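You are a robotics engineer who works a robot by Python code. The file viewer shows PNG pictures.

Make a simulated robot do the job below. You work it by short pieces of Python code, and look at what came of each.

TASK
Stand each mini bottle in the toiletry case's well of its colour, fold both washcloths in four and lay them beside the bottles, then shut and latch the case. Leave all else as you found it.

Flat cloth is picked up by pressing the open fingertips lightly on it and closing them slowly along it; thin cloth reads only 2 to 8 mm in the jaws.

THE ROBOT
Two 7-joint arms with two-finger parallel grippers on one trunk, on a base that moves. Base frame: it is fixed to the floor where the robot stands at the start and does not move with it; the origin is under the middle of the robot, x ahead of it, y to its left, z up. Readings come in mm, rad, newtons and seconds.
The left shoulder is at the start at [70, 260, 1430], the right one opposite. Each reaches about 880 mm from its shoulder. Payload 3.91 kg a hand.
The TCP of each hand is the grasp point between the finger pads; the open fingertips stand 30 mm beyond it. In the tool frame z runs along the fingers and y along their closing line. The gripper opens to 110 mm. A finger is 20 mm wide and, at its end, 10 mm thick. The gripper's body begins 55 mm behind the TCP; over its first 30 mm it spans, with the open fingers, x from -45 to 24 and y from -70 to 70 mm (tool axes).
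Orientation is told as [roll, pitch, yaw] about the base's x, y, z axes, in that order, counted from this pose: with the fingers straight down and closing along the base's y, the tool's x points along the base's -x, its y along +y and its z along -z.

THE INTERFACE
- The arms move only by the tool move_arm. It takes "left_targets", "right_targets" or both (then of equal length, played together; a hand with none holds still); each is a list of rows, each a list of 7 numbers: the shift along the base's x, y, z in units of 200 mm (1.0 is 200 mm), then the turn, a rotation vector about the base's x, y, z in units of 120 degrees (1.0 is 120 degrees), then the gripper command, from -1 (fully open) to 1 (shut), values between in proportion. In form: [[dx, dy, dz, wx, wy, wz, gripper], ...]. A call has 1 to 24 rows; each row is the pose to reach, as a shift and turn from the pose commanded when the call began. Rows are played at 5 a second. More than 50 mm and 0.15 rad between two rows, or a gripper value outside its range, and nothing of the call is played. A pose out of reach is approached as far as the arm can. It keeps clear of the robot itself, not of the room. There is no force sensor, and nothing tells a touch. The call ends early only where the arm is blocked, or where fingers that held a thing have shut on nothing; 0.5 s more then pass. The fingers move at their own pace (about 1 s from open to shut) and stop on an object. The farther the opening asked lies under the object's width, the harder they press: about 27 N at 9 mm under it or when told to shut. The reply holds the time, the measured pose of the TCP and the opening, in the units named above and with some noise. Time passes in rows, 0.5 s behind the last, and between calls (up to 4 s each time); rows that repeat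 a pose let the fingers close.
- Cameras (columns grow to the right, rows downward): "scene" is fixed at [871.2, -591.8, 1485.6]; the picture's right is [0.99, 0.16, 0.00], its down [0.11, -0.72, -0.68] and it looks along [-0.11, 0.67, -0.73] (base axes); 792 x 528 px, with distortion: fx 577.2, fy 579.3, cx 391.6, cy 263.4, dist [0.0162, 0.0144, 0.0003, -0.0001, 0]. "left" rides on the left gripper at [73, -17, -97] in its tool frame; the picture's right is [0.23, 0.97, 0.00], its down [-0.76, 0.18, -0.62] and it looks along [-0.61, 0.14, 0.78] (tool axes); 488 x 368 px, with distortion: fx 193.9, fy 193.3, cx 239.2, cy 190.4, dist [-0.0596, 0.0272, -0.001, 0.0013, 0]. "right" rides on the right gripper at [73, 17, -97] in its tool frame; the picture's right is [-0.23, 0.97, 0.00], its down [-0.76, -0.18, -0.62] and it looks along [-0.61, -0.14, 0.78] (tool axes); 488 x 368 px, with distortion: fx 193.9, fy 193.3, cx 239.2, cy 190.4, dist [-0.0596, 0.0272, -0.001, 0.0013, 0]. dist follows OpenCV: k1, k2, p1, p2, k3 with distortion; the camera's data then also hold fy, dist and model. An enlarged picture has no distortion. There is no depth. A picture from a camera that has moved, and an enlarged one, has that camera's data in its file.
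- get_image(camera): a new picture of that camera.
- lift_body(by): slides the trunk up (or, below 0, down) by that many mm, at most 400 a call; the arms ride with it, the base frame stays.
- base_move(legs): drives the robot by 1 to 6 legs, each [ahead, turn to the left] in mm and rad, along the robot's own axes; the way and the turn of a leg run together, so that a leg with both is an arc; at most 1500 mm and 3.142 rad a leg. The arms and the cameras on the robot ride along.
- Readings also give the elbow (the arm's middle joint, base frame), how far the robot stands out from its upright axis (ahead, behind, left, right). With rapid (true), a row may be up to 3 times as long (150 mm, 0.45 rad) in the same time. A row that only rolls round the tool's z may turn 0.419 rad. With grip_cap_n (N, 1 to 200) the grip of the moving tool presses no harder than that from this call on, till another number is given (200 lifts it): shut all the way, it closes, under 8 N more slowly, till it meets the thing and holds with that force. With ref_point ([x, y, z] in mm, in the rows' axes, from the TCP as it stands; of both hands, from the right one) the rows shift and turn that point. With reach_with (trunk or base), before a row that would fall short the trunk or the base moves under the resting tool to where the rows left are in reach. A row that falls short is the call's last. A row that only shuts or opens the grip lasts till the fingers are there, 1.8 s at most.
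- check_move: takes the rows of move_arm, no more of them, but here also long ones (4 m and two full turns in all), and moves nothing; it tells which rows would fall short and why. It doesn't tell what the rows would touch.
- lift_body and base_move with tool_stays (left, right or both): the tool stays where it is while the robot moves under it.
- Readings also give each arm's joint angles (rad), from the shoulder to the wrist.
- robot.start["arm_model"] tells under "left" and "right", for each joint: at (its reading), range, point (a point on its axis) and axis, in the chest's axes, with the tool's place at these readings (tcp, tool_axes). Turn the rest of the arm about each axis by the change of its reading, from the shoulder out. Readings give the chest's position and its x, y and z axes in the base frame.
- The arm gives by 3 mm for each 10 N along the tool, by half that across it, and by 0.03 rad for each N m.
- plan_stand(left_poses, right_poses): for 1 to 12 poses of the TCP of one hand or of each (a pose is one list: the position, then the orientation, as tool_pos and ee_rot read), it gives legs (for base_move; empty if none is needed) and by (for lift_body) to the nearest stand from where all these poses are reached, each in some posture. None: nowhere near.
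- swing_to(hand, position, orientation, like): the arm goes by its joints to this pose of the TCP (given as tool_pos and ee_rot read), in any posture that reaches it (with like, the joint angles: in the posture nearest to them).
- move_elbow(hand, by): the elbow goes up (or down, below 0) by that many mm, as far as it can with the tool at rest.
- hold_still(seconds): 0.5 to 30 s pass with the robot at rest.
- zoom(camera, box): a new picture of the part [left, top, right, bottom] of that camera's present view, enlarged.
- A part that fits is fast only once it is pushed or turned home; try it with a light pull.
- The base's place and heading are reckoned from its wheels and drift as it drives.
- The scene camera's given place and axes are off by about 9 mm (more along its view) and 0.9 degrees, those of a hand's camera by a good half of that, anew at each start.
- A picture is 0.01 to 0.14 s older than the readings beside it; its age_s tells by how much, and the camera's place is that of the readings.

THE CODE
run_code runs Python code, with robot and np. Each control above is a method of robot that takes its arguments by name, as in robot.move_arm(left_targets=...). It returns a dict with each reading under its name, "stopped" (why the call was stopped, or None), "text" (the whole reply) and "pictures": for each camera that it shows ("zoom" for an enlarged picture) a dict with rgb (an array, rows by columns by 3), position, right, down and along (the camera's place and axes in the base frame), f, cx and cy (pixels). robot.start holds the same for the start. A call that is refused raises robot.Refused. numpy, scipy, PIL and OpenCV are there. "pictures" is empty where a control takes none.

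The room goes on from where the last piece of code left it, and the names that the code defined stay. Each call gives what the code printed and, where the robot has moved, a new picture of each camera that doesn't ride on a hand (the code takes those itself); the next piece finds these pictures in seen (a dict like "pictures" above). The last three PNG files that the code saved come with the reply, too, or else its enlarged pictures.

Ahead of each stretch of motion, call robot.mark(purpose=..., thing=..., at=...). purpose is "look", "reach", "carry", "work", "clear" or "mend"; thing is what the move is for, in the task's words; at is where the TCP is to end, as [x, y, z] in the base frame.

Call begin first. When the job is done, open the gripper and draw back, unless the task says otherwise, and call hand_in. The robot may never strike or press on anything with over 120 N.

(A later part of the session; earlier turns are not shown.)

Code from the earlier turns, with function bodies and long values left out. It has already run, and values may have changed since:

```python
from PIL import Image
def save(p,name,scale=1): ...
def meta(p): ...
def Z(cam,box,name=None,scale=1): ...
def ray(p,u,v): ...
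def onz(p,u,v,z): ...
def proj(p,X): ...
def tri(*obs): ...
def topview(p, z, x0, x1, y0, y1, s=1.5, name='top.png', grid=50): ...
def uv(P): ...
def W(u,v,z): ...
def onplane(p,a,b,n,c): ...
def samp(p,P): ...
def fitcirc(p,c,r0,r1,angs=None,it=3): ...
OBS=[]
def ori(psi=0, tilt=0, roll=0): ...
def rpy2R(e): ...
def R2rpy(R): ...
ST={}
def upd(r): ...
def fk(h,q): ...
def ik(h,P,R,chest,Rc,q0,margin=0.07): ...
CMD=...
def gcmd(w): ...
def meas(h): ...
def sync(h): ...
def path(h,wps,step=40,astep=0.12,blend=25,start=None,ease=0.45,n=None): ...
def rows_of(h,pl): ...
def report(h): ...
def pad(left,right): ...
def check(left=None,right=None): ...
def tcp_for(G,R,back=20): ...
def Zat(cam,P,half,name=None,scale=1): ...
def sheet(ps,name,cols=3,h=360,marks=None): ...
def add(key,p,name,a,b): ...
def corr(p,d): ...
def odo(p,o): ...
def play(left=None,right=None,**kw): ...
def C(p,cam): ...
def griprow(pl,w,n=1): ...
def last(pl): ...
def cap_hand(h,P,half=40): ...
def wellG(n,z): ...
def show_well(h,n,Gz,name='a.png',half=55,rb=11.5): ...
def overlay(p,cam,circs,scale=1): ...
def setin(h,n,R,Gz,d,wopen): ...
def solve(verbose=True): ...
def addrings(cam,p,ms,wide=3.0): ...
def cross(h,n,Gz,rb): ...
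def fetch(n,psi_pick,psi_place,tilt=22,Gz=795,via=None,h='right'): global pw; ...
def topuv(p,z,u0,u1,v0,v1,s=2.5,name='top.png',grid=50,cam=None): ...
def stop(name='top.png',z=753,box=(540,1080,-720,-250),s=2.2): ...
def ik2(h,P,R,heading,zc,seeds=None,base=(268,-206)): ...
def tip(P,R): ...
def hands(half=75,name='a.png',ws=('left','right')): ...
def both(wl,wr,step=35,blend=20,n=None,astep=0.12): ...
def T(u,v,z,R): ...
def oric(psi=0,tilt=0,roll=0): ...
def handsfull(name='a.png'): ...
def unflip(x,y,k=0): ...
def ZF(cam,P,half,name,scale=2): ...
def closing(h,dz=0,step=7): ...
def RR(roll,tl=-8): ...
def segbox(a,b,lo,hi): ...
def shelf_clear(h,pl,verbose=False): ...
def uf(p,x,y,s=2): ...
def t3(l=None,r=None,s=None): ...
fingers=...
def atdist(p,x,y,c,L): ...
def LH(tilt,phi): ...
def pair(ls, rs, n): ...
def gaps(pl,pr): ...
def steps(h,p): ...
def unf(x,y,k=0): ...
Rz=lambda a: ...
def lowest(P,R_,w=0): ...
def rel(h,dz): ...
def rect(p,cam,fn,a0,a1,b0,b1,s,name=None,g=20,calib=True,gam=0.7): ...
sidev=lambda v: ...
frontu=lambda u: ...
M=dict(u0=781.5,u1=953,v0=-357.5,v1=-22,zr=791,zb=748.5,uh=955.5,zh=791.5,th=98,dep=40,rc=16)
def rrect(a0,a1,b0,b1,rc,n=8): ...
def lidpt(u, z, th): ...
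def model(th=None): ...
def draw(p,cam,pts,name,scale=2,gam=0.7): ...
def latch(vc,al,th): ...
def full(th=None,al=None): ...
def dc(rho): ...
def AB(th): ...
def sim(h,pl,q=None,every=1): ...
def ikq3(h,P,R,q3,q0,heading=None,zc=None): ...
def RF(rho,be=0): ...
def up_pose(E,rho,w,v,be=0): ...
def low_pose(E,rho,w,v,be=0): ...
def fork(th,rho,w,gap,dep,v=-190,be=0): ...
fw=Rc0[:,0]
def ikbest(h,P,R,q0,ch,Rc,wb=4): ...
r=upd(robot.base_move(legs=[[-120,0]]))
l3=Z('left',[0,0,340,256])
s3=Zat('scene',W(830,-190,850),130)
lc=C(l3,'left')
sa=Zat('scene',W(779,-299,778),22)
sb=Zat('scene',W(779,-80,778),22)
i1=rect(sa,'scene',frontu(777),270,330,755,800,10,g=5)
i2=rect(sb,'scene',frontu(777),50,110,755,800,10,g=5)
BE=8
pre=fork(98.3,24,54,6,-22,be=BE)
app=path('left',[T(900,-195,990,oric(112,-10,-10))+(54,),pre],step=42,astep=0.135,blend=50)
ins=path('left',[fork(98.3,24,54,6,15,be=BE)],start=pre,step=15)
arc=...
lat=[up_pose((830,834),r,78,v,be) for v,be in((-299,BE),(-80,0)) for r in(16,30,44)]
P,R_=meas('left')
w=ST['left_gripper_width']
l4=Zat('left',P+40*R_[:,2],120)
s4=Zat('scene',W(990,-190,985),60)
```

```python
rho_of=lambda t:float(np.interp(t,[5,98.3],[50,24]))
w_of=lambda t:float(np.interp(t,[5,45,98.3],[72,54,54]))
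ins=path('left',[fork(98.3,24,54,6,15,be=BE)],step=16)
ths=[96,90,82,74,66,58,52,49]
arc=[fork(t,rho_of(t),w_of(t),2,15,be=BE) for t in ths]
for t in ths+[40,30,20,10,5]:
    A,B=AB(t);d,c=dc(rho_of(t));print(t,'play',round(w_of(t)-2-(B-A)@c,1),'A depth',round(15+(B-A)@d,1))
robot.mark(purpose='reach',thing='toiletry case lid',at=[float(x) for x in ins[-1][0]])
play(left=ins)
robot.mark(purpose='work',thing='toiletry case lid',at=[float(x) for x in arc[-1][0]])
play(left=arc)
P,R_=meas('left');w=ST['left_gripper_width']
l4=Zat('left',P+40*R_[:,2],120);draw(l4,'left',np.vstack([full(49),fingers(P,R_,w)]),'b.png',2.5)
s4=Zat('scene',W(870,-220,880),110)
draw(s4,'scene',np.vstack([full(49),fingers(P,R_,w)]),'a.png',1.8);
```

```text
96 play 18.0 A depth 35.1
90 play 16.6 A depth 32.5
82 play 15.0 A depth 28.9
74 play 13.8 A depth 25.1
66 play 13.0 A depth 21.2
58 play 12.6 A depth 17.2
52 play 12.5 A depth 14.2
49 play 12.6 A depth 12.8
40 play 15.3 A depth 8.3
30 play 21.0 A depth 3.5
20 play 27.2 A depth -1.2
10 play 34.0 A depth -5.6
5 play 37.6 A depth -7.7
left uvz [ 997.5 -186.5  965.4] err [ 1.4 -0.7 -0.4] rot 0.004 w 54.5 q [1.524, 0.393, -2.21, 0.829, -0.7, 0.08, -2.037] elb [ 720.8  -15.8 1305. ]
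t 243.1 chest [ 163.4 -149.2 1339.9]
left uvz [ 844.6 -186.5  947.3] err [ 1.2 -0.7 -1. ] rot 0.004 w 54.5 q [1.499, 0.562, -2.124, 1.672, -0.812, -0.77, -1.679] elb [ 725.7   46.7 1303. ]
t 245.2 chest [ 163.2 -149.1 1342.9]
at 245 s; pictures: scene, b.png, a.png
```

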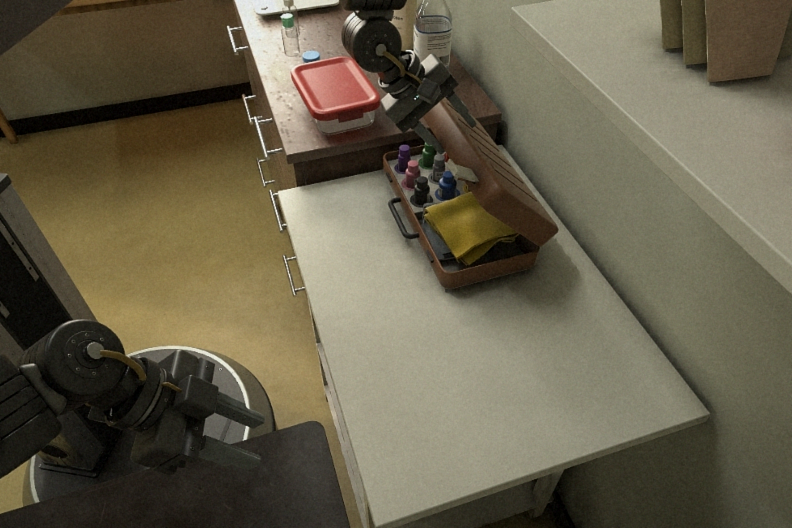

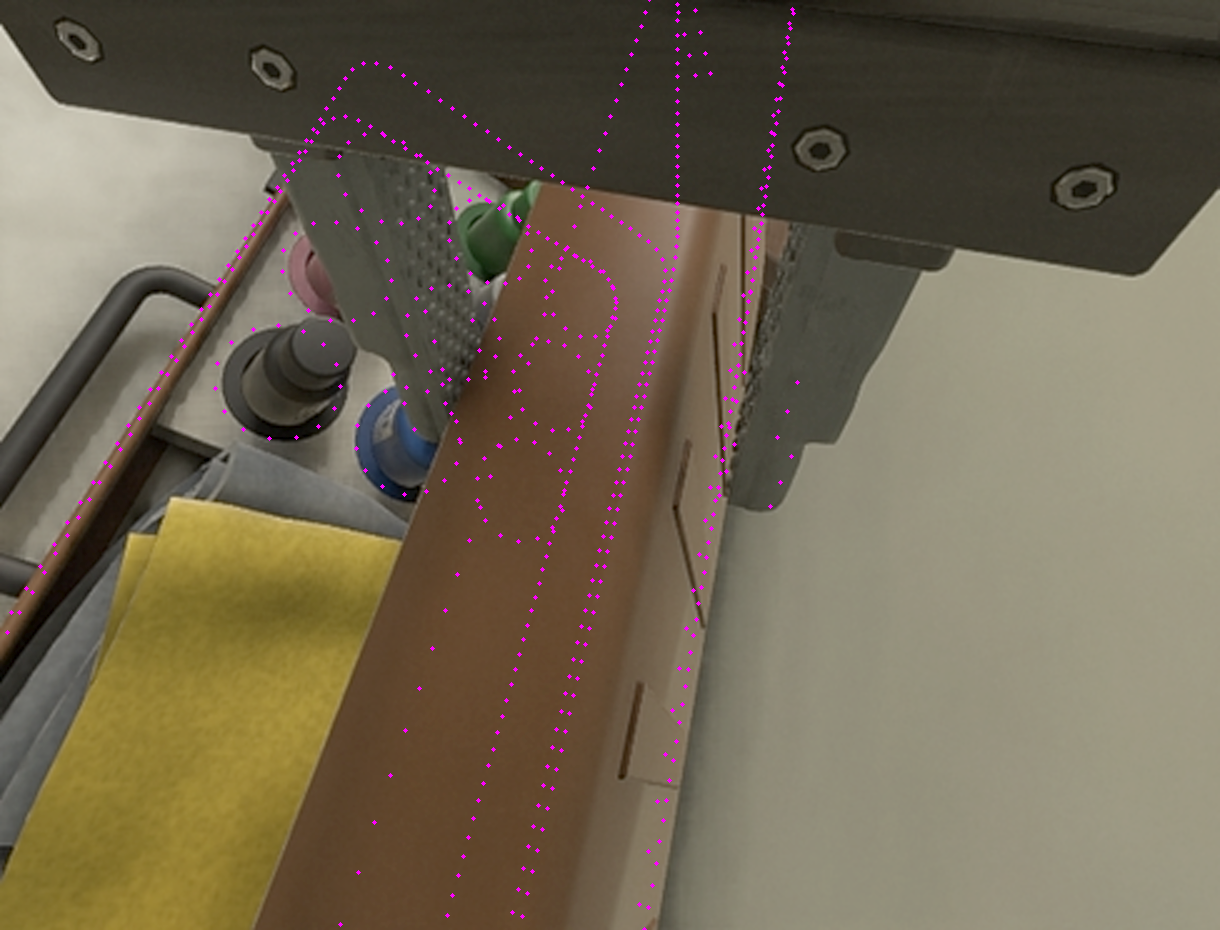

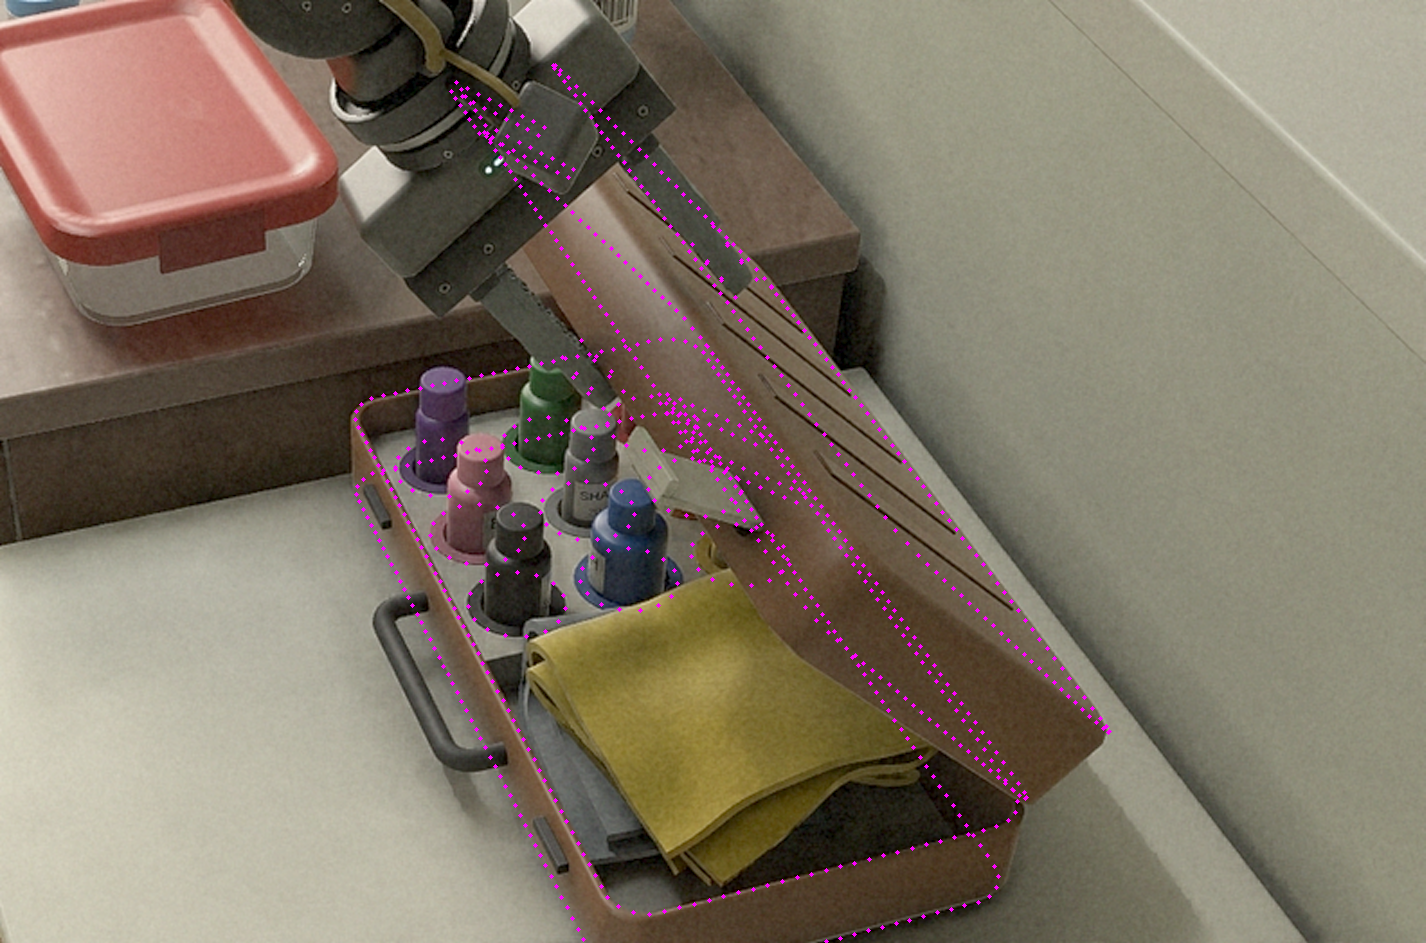

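```python
Pt=uv(P+30*R_[:,2]);rho=rho_of(49);d,c=dc(rho);E=Pt[[0,2]]-c*w/2
from scipy.optimize import brentq
th0=brentq(lambda t:(AB(t)[0]-E)@c,20,70);print('theta',th0,'depth',(E-AB(th0)[0])@d,'rho',rho,E)
def sparse(th,al=None):
    o=rrect(M['u0'],M['u1'],M['v0'],M['v1'],M['rc']);pts=[W(a,b,M['zr']) for a,b in o if a<800 or b<-345]
    for z in(M['zh']+0.5,M['zh']+M['dep']):
        for a,b in o:
            if a<800 or b<-345: u,zz=lidpt(a,z,th);pts.append(W(u,b,zz))
    al=al or (M['al'],M['al'])
    return np.vstack([pts]+[latch(v,a,th) for v,a in zip(M['lv'],al)])
s4=Zat('scene',W(850,-260,900),60)
draw(s4,'scene',sparse(th0),'a.png',1.8);draw(l4,'left',sparse(th0),'b.png',2.5);
```

```text
theta 44.886348257446336 depth 13.123178780886214 rho 37.738478027867096 [841.25035468 907.12141234]
at 245 s; pictures: a.png, b.png
```

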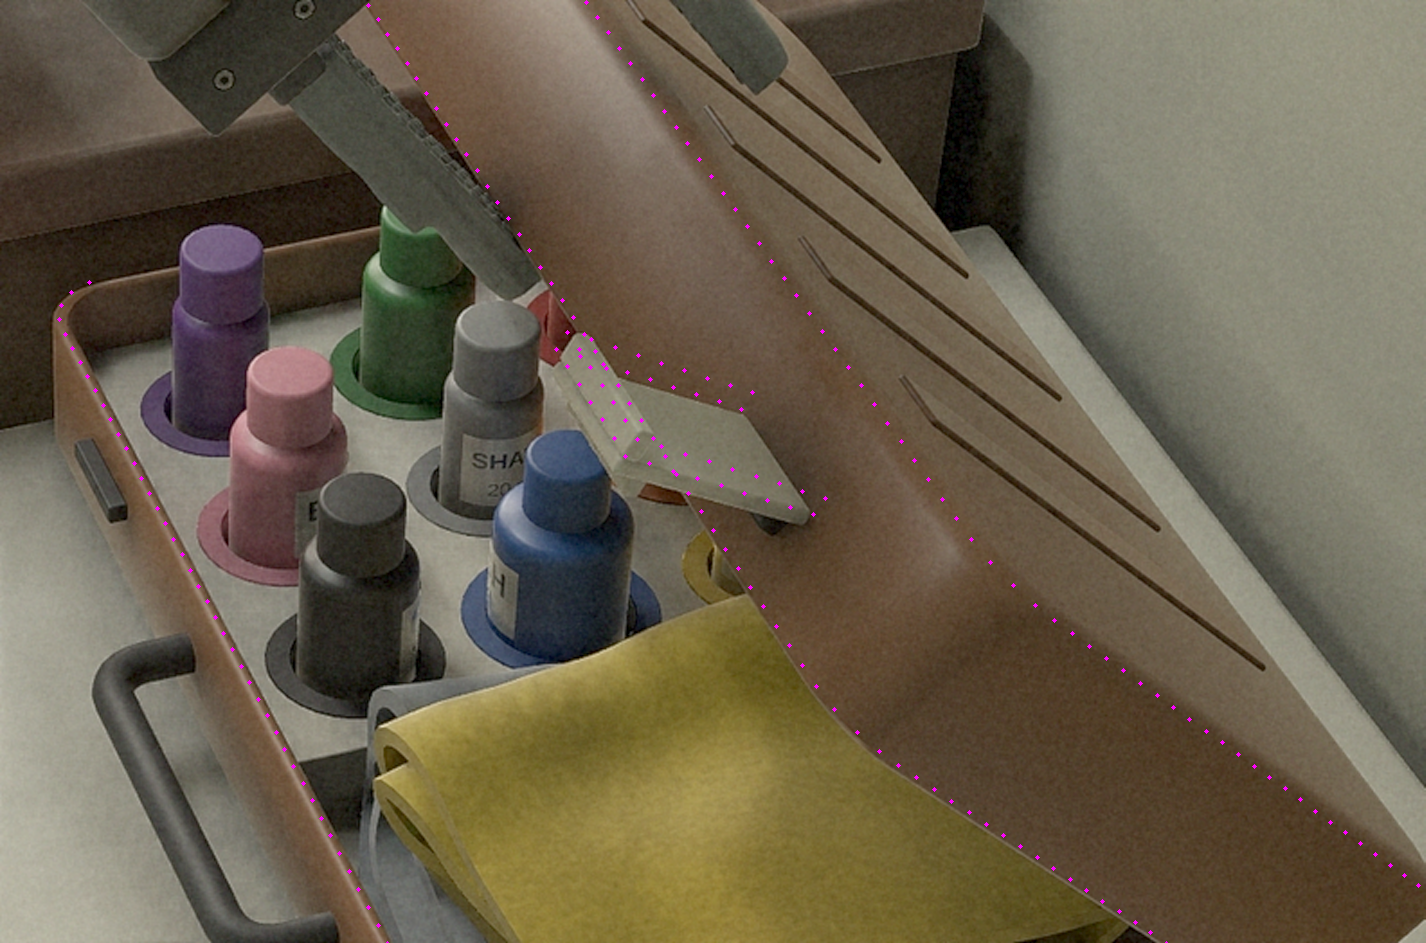

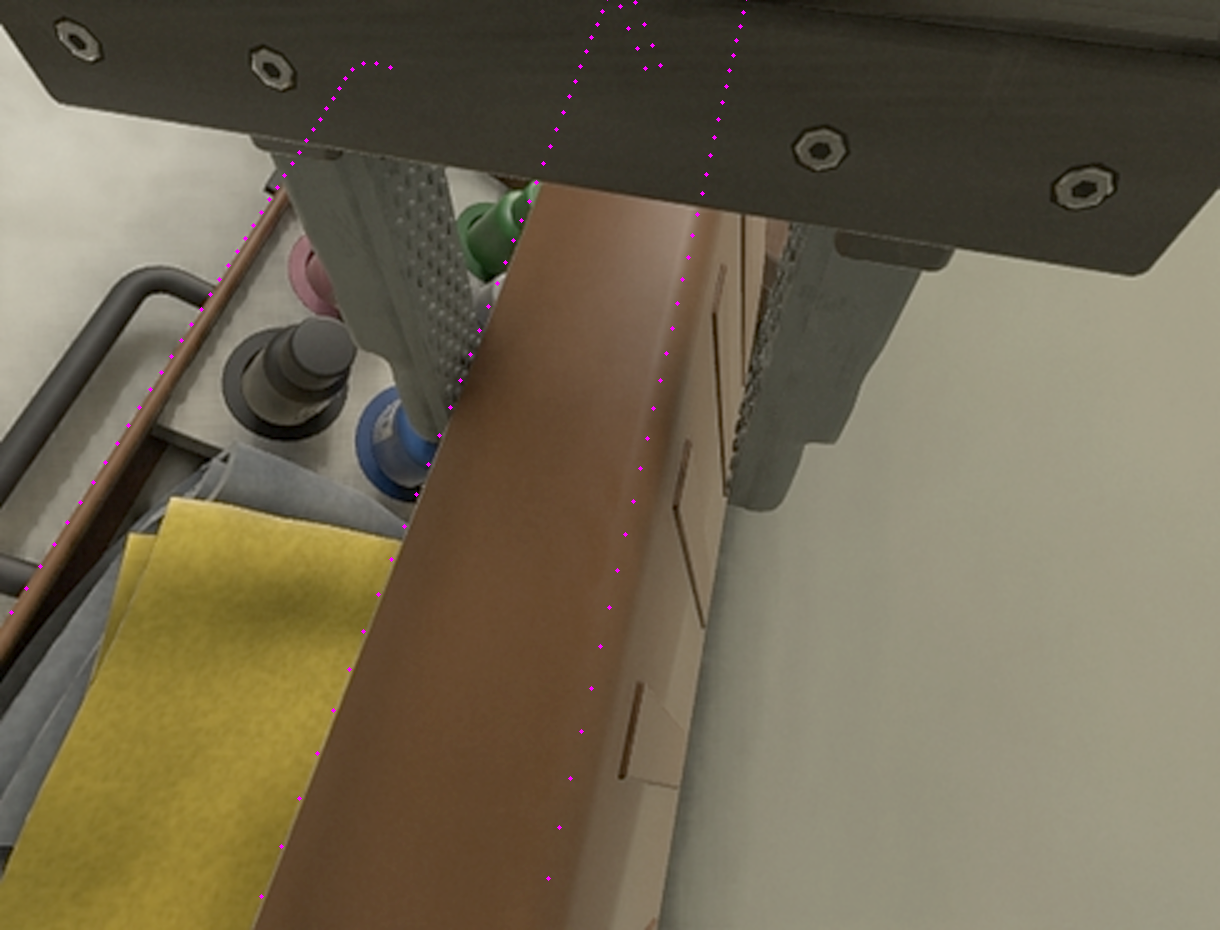

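```python
rows=[]
for t in(42,36,29,22,16,11,7.5):
    rho=float(np.interp(t,[7,45],[52,37.7]));d,c=dc(rho);dep=float(np.interp(t,[7,20,45],[10,13,13]))
    rows.append(low_pose(AB(t)[0]+dep*d-[1,0],rho,float(np.interp(t,[10,45],[78,54])),-190,BE))
for E in((787.5,806),(785,803),(782.5,801.3),(779,800.5),(773,803)):
    rows.append(low_pose(E,52,78,-190,BE))
out=path('left',[low_pose((762,826),36,78,-215,BE)],start=rows[-1],step=16,astep=0.11)
prev=(CMD['left']['P'],CMD['left']['R'])
for p in rows+out:
    print(uv(p[0]),round(np.linalg.norm(p[0]-prev[0])),lowest(*p));prev=p
r=check(left=rows+out)
if 'every row' in r['text']:
    robot.mark(purpose='work',thing='toiletry case lid',at=[float(x) for x in rows[-1][0]])
    if play(left=rows):
        robot.mark(purpose='reach',thing='right latch',at=[float(x) for x in up_pose((830,842),16,78,-300,BE)[0]])
        play(left=out)
P,R_=meas('left');w=ST['left_gripper_width']
l5=Zat('left',W(790,-260,810),135);draw(l5,'left',sparse(0),'b.png',3)
s5=Zat('scene',W(820,-260,800),60)
draw(s5,'scene',sparse(0),'a.png',1.8);
```

```text
[ 837.5 -185.8  941.7] 9 (np.float64(943.9), np.float64(894.2))
[ 826.3 -185.8  929.3] 17 (np.float64(928.4), np.float64(880.1))
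[ 815.1 -185.8  913.6] 19 (np.float64(909.0), np.float64(862.2))
[ 805.9 -185.8  896.6] 19 (np.float64(888.5), np.float64(843.1))
[ 799.1 -185.8  882. ] 16 (np.float64(870.7), np.float64(826.6))
[ 794.4 -185.8  869.6] 13 (np.float64(855.8), np.float64(812.7))
[ 791.3 -185.8  860. ] 10 (np.float64(844.5), np.float64(802.7))
[ 788.1 -185.8  855. ] 6 (np.float64(839.2), np.float64(797.7))
[ 785.6 -185.8  852. ] 4 (np.float64(836.2), np.float64(794.7))
[ 783.1 -185.8  850.3] 3 (np.float64(834.5), np.float64(793.0))
[ 779.6 -185.8  849.5] 4 (np.float64(833.7), np.float64(792.2))
[ 773.6 -185.8  852. ] 6 (np.float64(836.2), np.float64(794.7))
[ 774.2 -191.7  856.9] 8 (np.float64(846.2), np.float64(800.1))
[ 775.  -200.   863.9] 11 (np.float64(860.4), np.float64(808.2))
[ 775.7 -207.1  869.8] 9 (np.float64(872.6), np.float64(815.6))
[ 776.1 -210.8  873. ] 5 (np.float64(879.1), np.float64(819.6))
check: every row is in reach
left uvz [ 774.8 -186.5  850.9] err [ 1.2 -0.7 -1.1] rot 0.007 w 78.4 q [1.241, 0.403, -2.272, 1.634, -0.609, -1.267, -1.632] elb [6.999e+02 4.000e-01 1.208e+03]
t 248.1 chest [ 163.1 -149.  1342.8]
left uvz [ 777.2 -211.6  872.6] err [ 1.1 -0.8 -0.4] rot 0.006 w 78.4 q [1.293, 0.461, -2.061, 1.639, -0.819, -0.922, -1.625] elb [ 710.3   14.2 1233. ]
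t 249.5 chest [ 163.3 -149.1 1342.9]
at 249 s; pictures: scene, b.png, a.png
```

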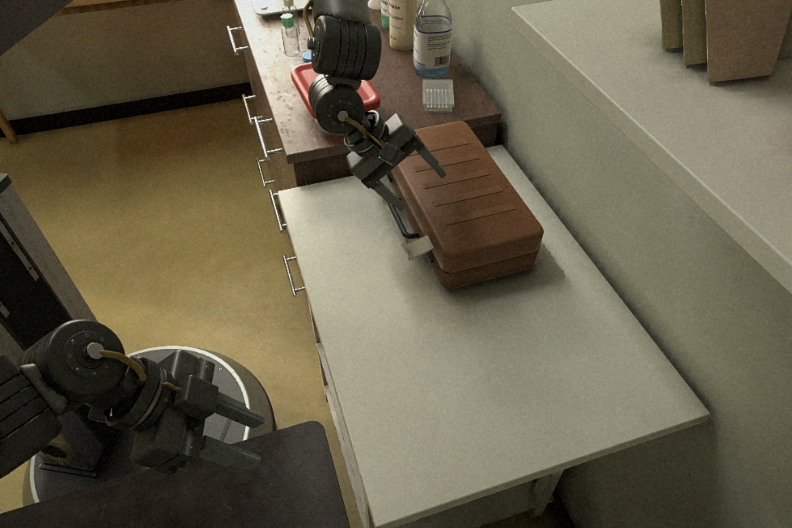

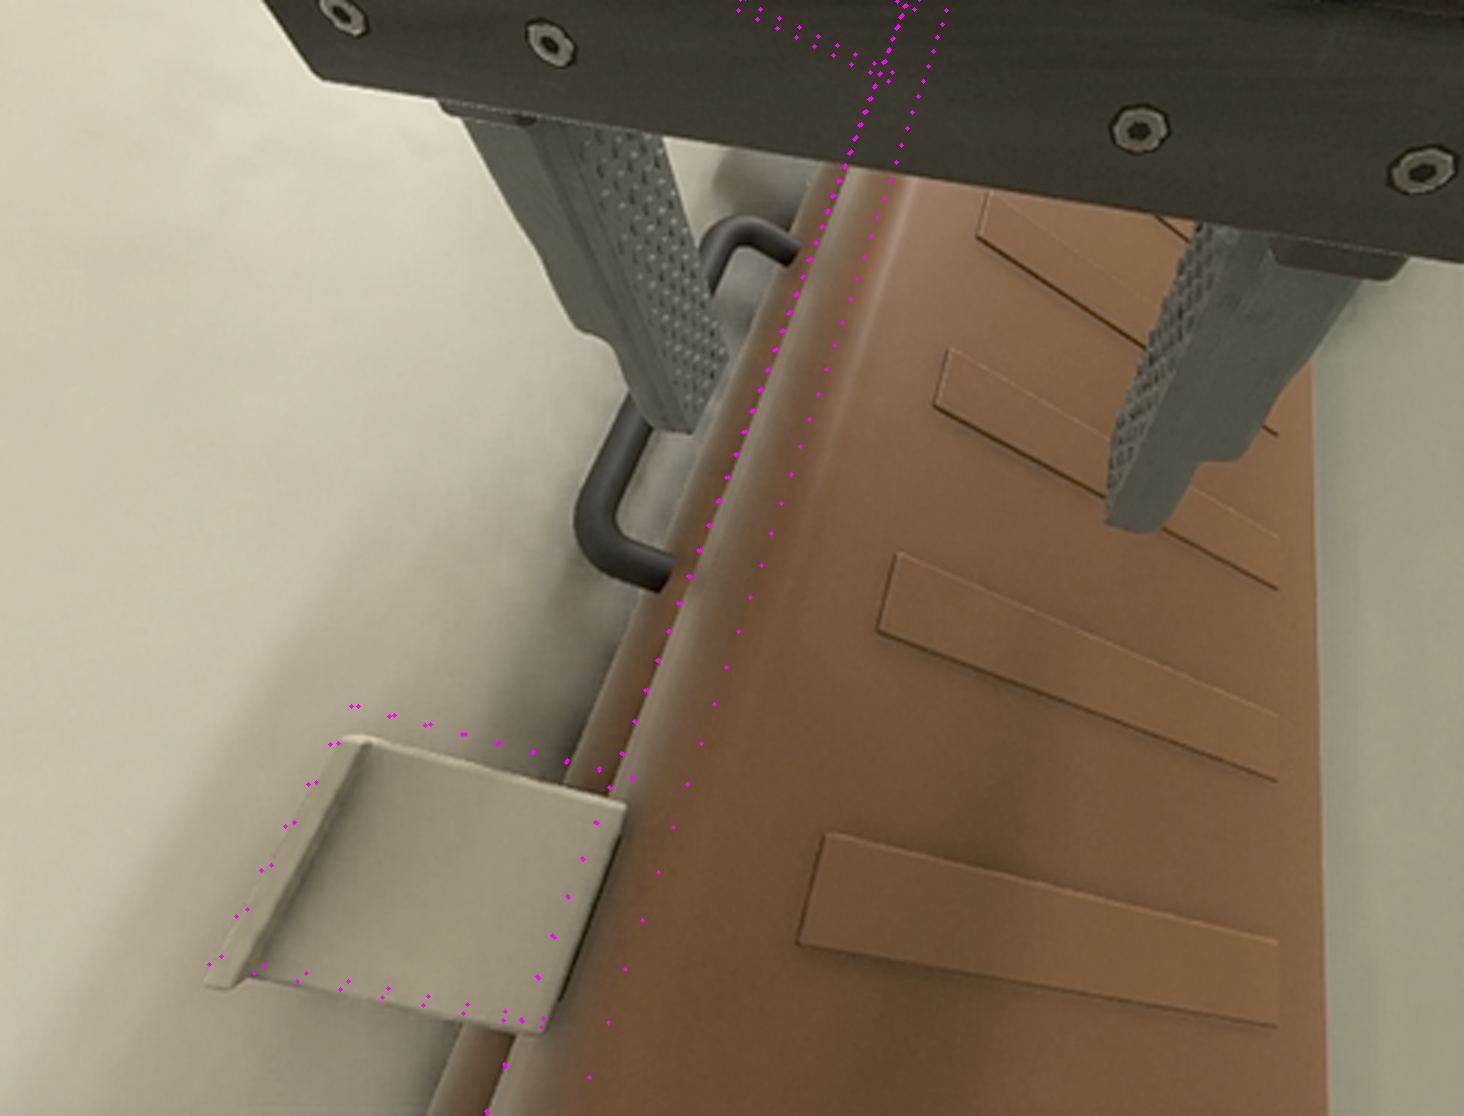

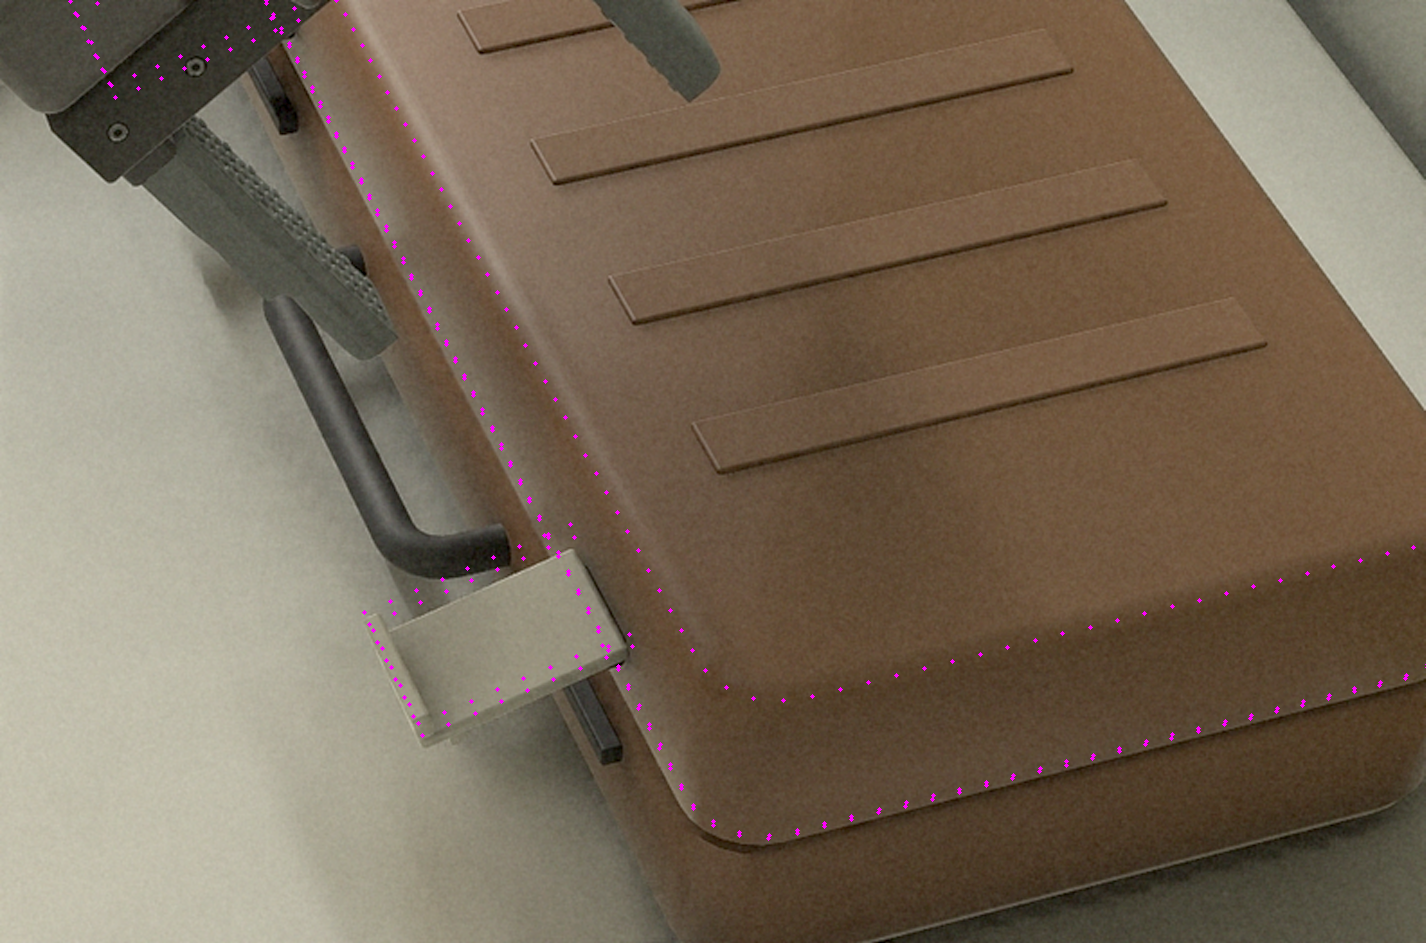

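```python
lc=C(l5,'left');sc_=C(s5,'scene')
def t2(l,s): 
    X,e=tri((lc,*uf(l5,*l,3)),(sc_,(s[0]-0.4)/1.8,(s[1]-0.4)/1.8));return uv(X),e
for n,l,s in(('rib1 FL',(825,834),(693,423)),('rib1 FR',(797,942),(720,470)),('rib1 BL',(1277,941),(1234,298)),('rib1 BR',(1276,1023),(1266,343)),('rib2 FL',(897,552),(609,277)),('rib2 FR',(877,629),(634,321)),('root L',(626,802),(574,549)),('root R',(546,1034),(628,650)),('tab L',(344,737),(364,618)),('tab R',(206,986),(421,735))):
    print(n,*t2(l,s))
s6=Zat('scene',W(770,-310,795),26,'a.png',1.5)
s7=Zat('scene',W(860,-361,795),45);rect(s7,'scene',sidev(-360.5),770,970,740,850,6,'b.png',g=10);
```

```text
rib1 FL [ 805.7 -282.9  838.5] [0.9, 0.9]
rib1 FR [ 805.7 -297.7  838.3] [0.8, 0.8]
rib1 BL [ 929.  -283.5  839.2] [0.9, 0.9]
rib1 BR [ 929.2 -298.2  838.8] [0.9, 0.9]
rib2 FL [ 805.6 -234.7  839. ] [1.1, 1.1]
rib2 FR [ 805.6 -249.5  838.9] [1.0, 1.0]
root L [ 779.  -286.8  813.6] [0.9, 0.9]
root R [ 779.3 -318.4  814. ] [1.3, 1.3]
tab L [ 732.9 -286.8  807.5] [1.3, 1.3]
tab R [ 733.4 -319.5  804.5] [0.6, 0.6]
at 249 s; pictures: a.png, b.png
```

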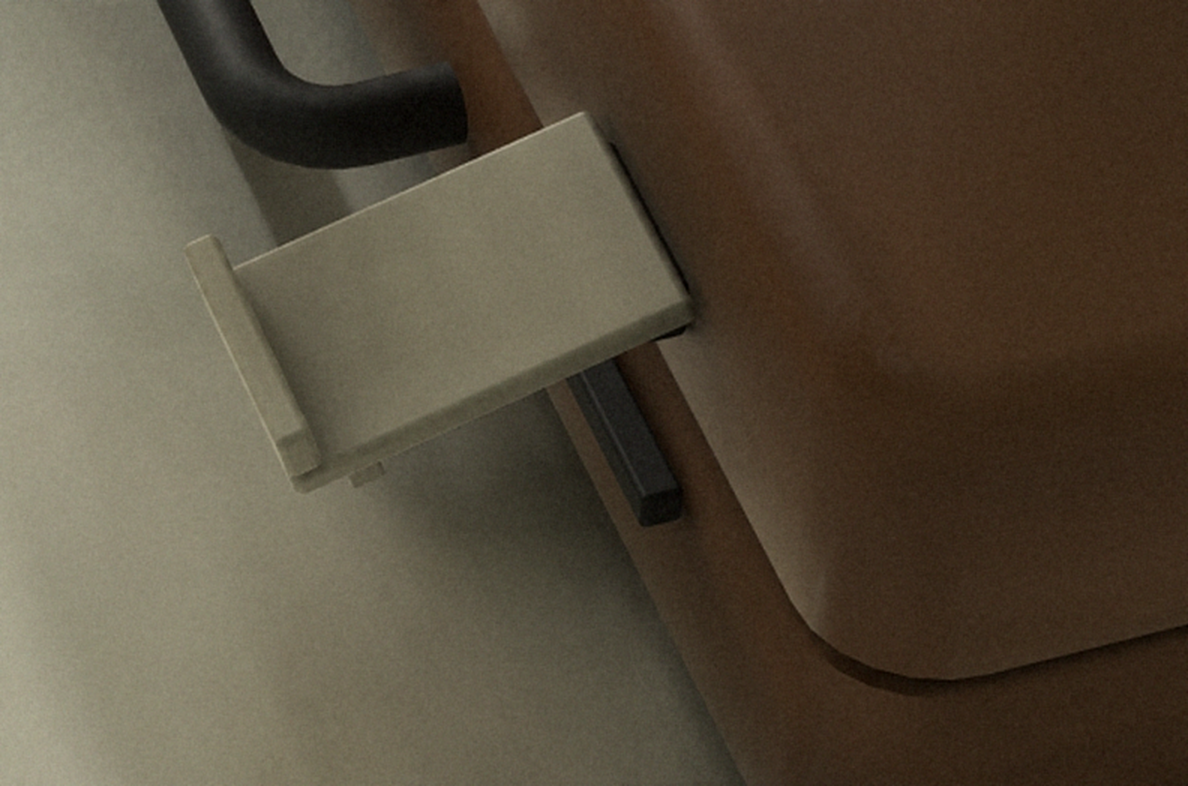

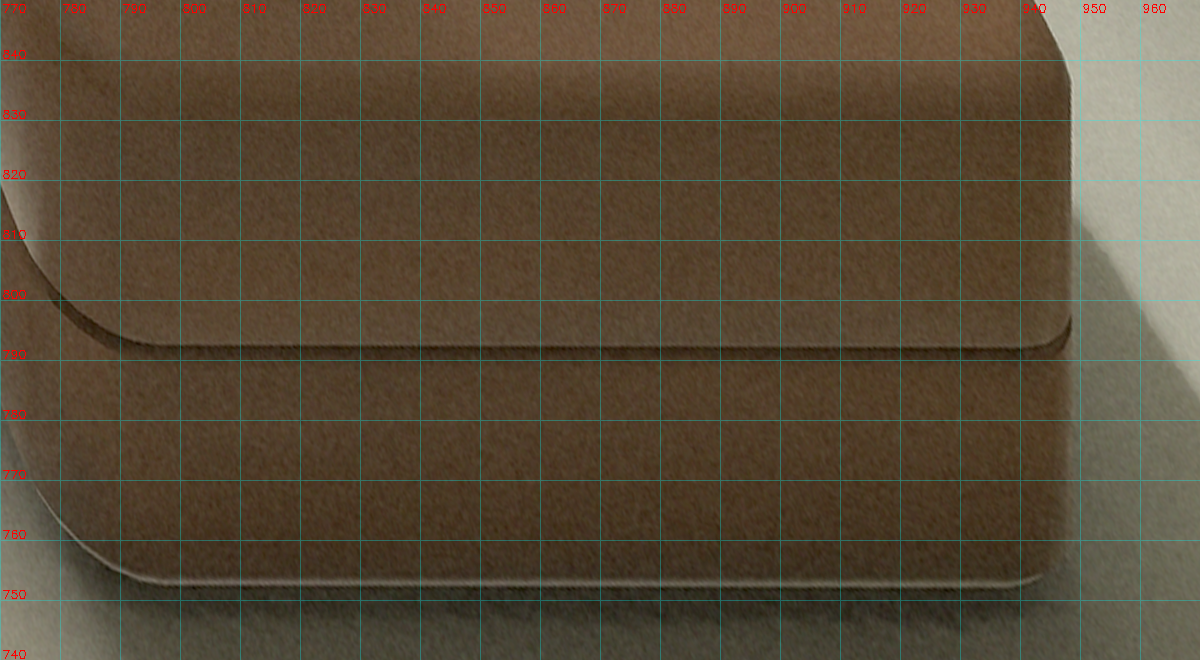

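```python
CMD['left']['P']=CMD['left']['P']+W(1.15,-0.75,-0.3)
preR=up_pose((821,853),22,78,-299,BE)
pl=path('left',[preR],step=26,astep=0.1)
for p in pl: print(uv(p[0]),lowest(*p))
robot.mark(purpose='reach',thing='right latch',at=[float(x) for x in preR[0]])
play(left=pl)
P,R_=meas('left');w=ST['left_gripper_width']
l6=Zat('left',W(790,-290,815),135);draw(l6,'left',fingers(P,R_,w),'b.png',3)
s6=Zat('scene',W(790,-300,815),45);draw(s6,'scene',fingers(P,R_,w),'a.png',1.8);
```

```text
[ 776.6 -226.1  871.5] (np.float64(880.9), np.float64(819.1))
[ 775.7 -247.   869.8] (np.float64(884.0), np.float64(818.9))
[ 774.9 -267.8  868.1] (np.float64(887.0), np.float64(819.0))
[ 774.1 -285.5  866.7] (np.float64(889.6), np.float64(819.2))
[ 773.7 -294.8  865.9] (np.float64(890.9), np.float64(819.4))
left uvz [ 773.4 -295.   864.9] err [-0.3 -0.2 -1. ] rot 0.007 w 78.4 q [1.288, 0.286, -1.936, 1.33, -0.908, -0.541, -1.672] elb [ 696.9  -51.9 1229. ]
t 250.8 chest [ 163.2 -149.6 1342.9]
at 251 s; pictures: scene, b.png, a.png
```

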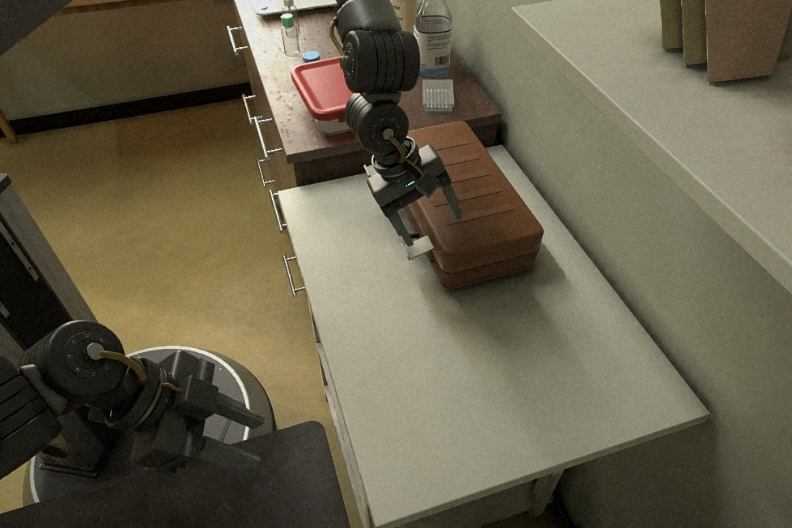

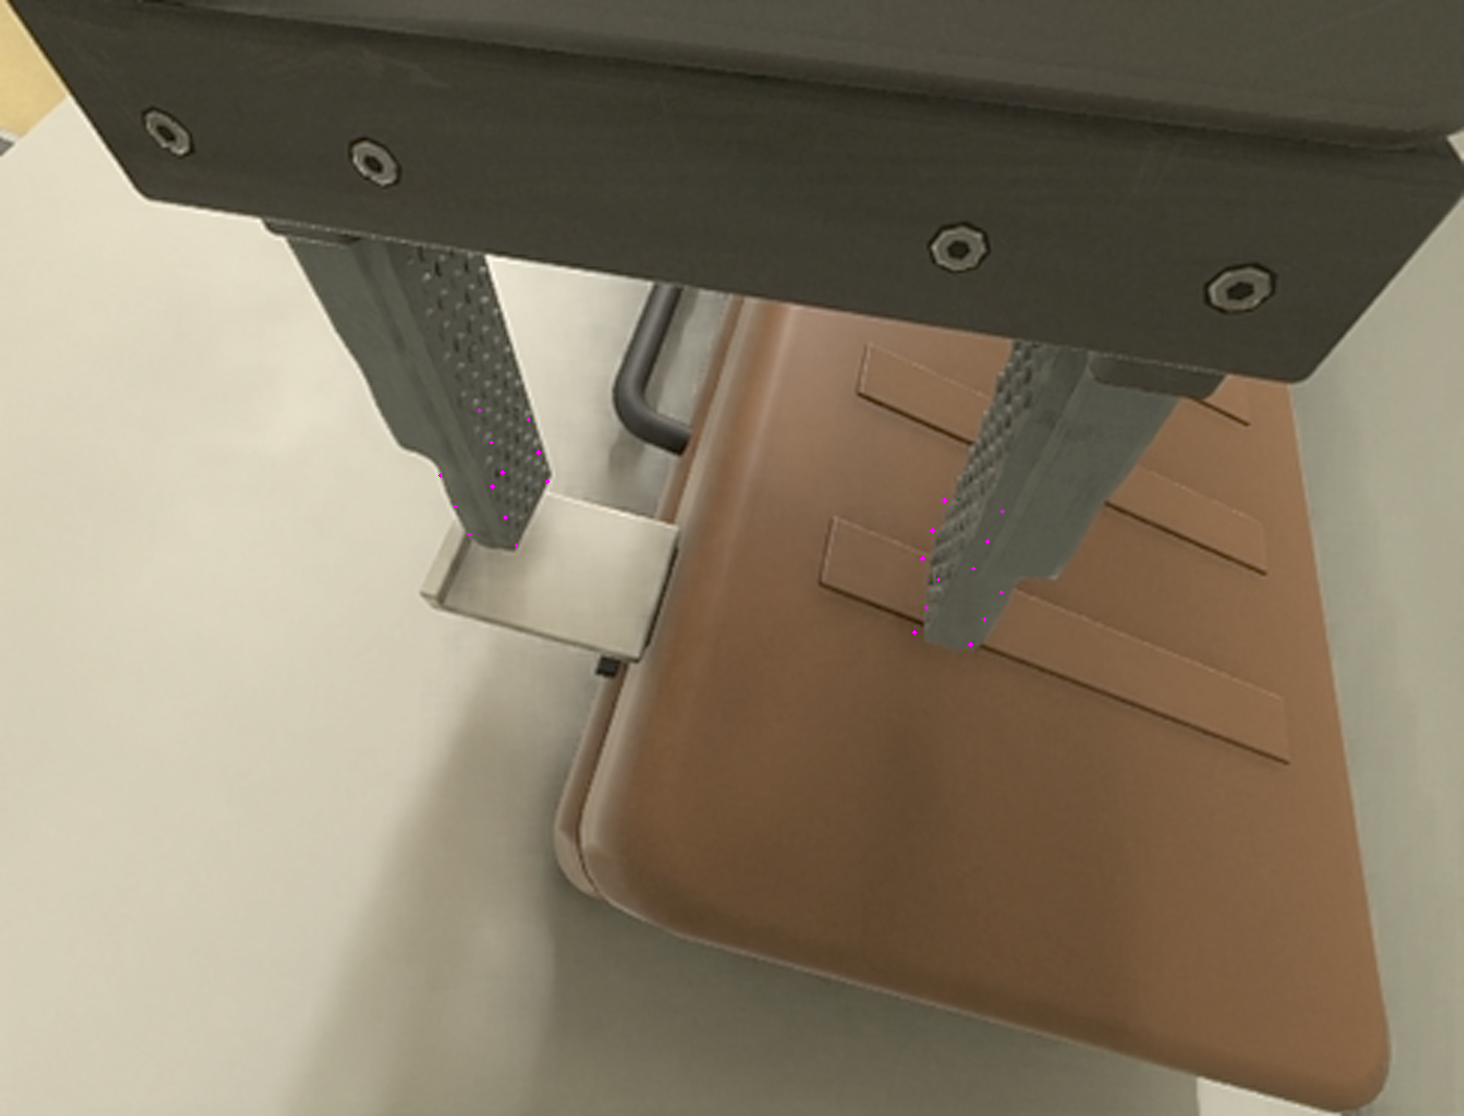

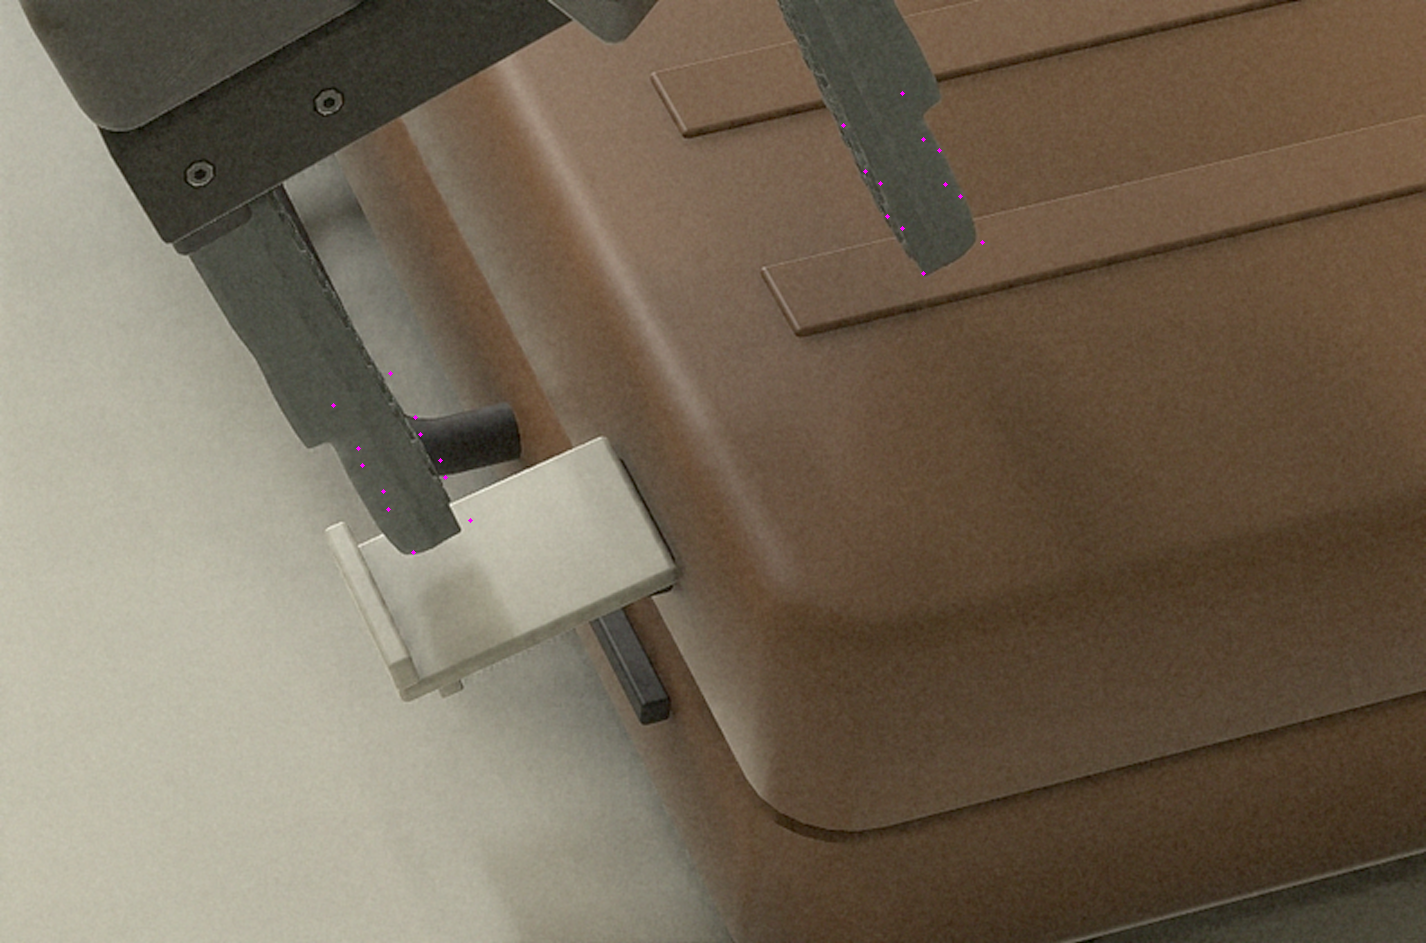

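```python
lc6=C(l6,'left');sc6=C(s6,'scene')
for n,a,b in(('rib1 FL',(825,834),(835,517)),('rib1 FR',(797,942),(820,582)),('rib1 BL',(1277,941),(1284,695)),('rib1 BR',(1276,1023),(1288,761)),('rib2 FL',(897,552),(868,344)),('rib2 FR',(877,629),(858,392)),('root L',(626,802),(678,526)),('root R',(546,1034),(639,657)),('tab R',(206,986),(421,591))):
    X,e=tri((lc,*uf(l5,*a,3)),(lc6,*uf(l6,*b,3)));print(n,uv(X),e)
for n,b,s in(('rib1 FL',(835,517),(763,269)),('rib1 FR',(820,582),(799,331)),('root L',(678,526),(605,437)),('root R',(639,657),(678,570)),('tab R',(421,591),(390,663)),('catch RF top',(596,672),(641,705))):
    X,e=tri((sc6,(s[0]-0.4)/1.8,(s[1]-0.4)/1.8),(lc6,*uf(l6,*b,3)));print('s',n,uv(X),e)
rect(s6,'scene',sidev(-317),725,800,760,830,14,'a.png',g=5);
l7=Zat('left',W(770,-317,800),40);rect(l7,'left',sidev(-317),725,800,760,830,14,'b.png',g=5);
```

```text
rib1 FL [ 807.1 -282.9  838.1] [0.2, 0.2]
rib1 FR [ 806.9 -297.8  837.9] [0.0, 0.0]
rib1 BL [ 930.  -283.1  839.4] [0.1, 0.1]
rib1 BR [ 930.9 -298.1  838.2] [0.4, 0.4]
rib2 FL [ 808.  -233.7  836.8] [0.1, 0.1]
rib2 FR [ 807.5 -249.   837.3] [0.1, 0.1]
root L [ 780.1 -286.9  813.4] [0.0, 0.0]
root R [ 780.  -318.2  815.3] [0.2, 0.2]
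tab R [ 734.  -318.4  809.1] [0.1, 0.1]
s rib1 FL [ 806.  -282.9  838.1] [1.2, 1.2]
s rib1 FR [ 805.7 -298.1  838.4] [0.9, 0.9]
s root L [ 779.5 -285.9  811.9] [0.9, 0.9]
s root R [ 779.6 -317.3  812.4] [0.8, 0.8]
s tab R [ 732.9 -317.1  806.4] [1.1, 1.1]
s catch RF top [ 775.6 -316.9  782.8] [1.3, 1.3]
at 251 s; pictures: a.png, b.png
```

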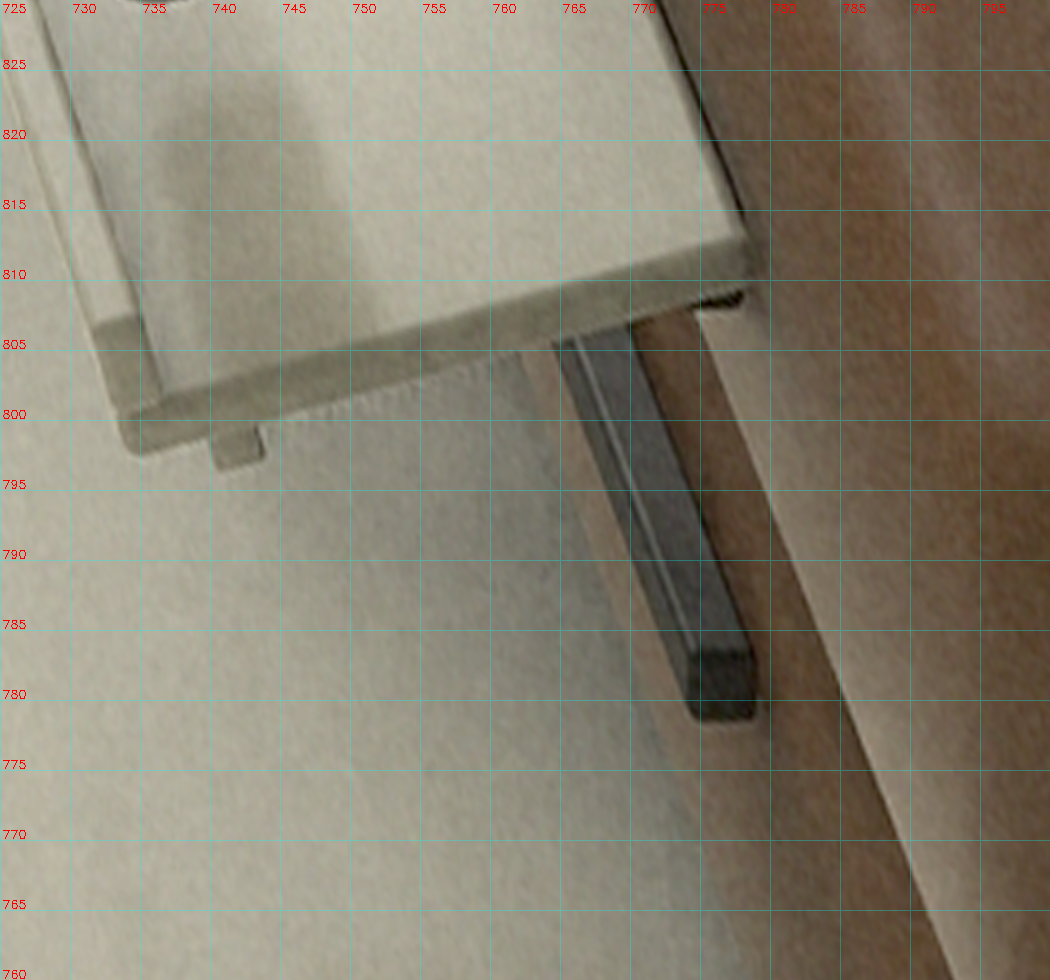

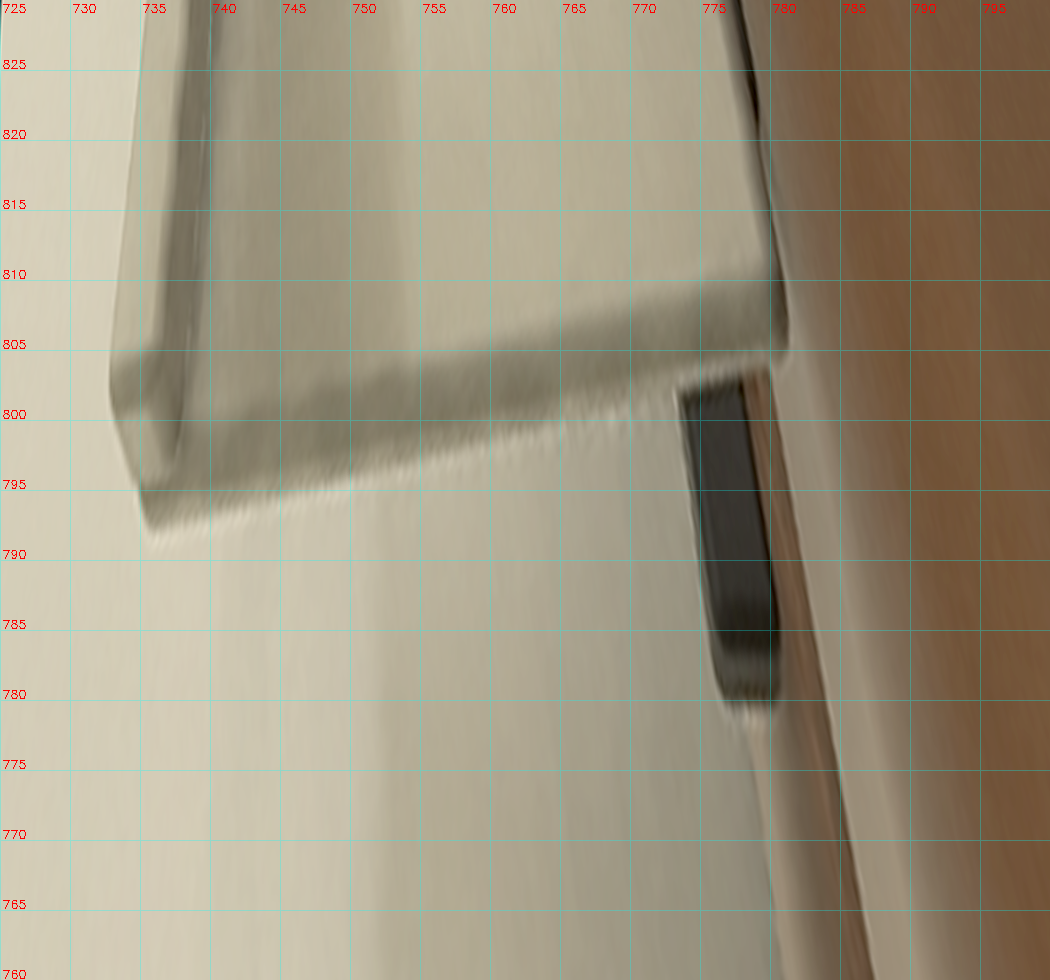

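```python
LAT=[((822,847),24),((822.5,842),27),((824,840.5),31.5),((826.5,838.5),36),((829,836.5),39.5),((830.3,835.5),42),((831,835),43.5)]
rows=[up_pose(E,r,78,-299,BE) for E,r in LAT]
r=check(left=rows)
if 'every row' in r['text']:
    robot.mark(purpose='work',thing='right latch',at=[float(x) for x in rows[-1][0]])
    play(left=rows)
P,R_=meas('left');w=ST['left_gripper_width']
s8=Zat('scene',W(790,-300,805),36,'c.png',1.5)
rect(s8,'scene',sidev(-317),725,800,755,830,14,'a.png',g=5);
l8=ZF('left',W(790,-305,800),70,'b.png',2.5)
```

```text
check: every row is in reach
left uvz [ 778.4 -295.3  832.4] err [-3.9 -0.5  2.7] rot 0.006 w 79.6 q [1.196, 0.195, -2.101, 1.293, -0.721, -0.962, -1.672] elb [ 674.  -75. 1190.]
t 252.9 chest [ 161.2 -149.  1342.9]
at 253 s; pictures: scene, c.png, a.png, b.png
```

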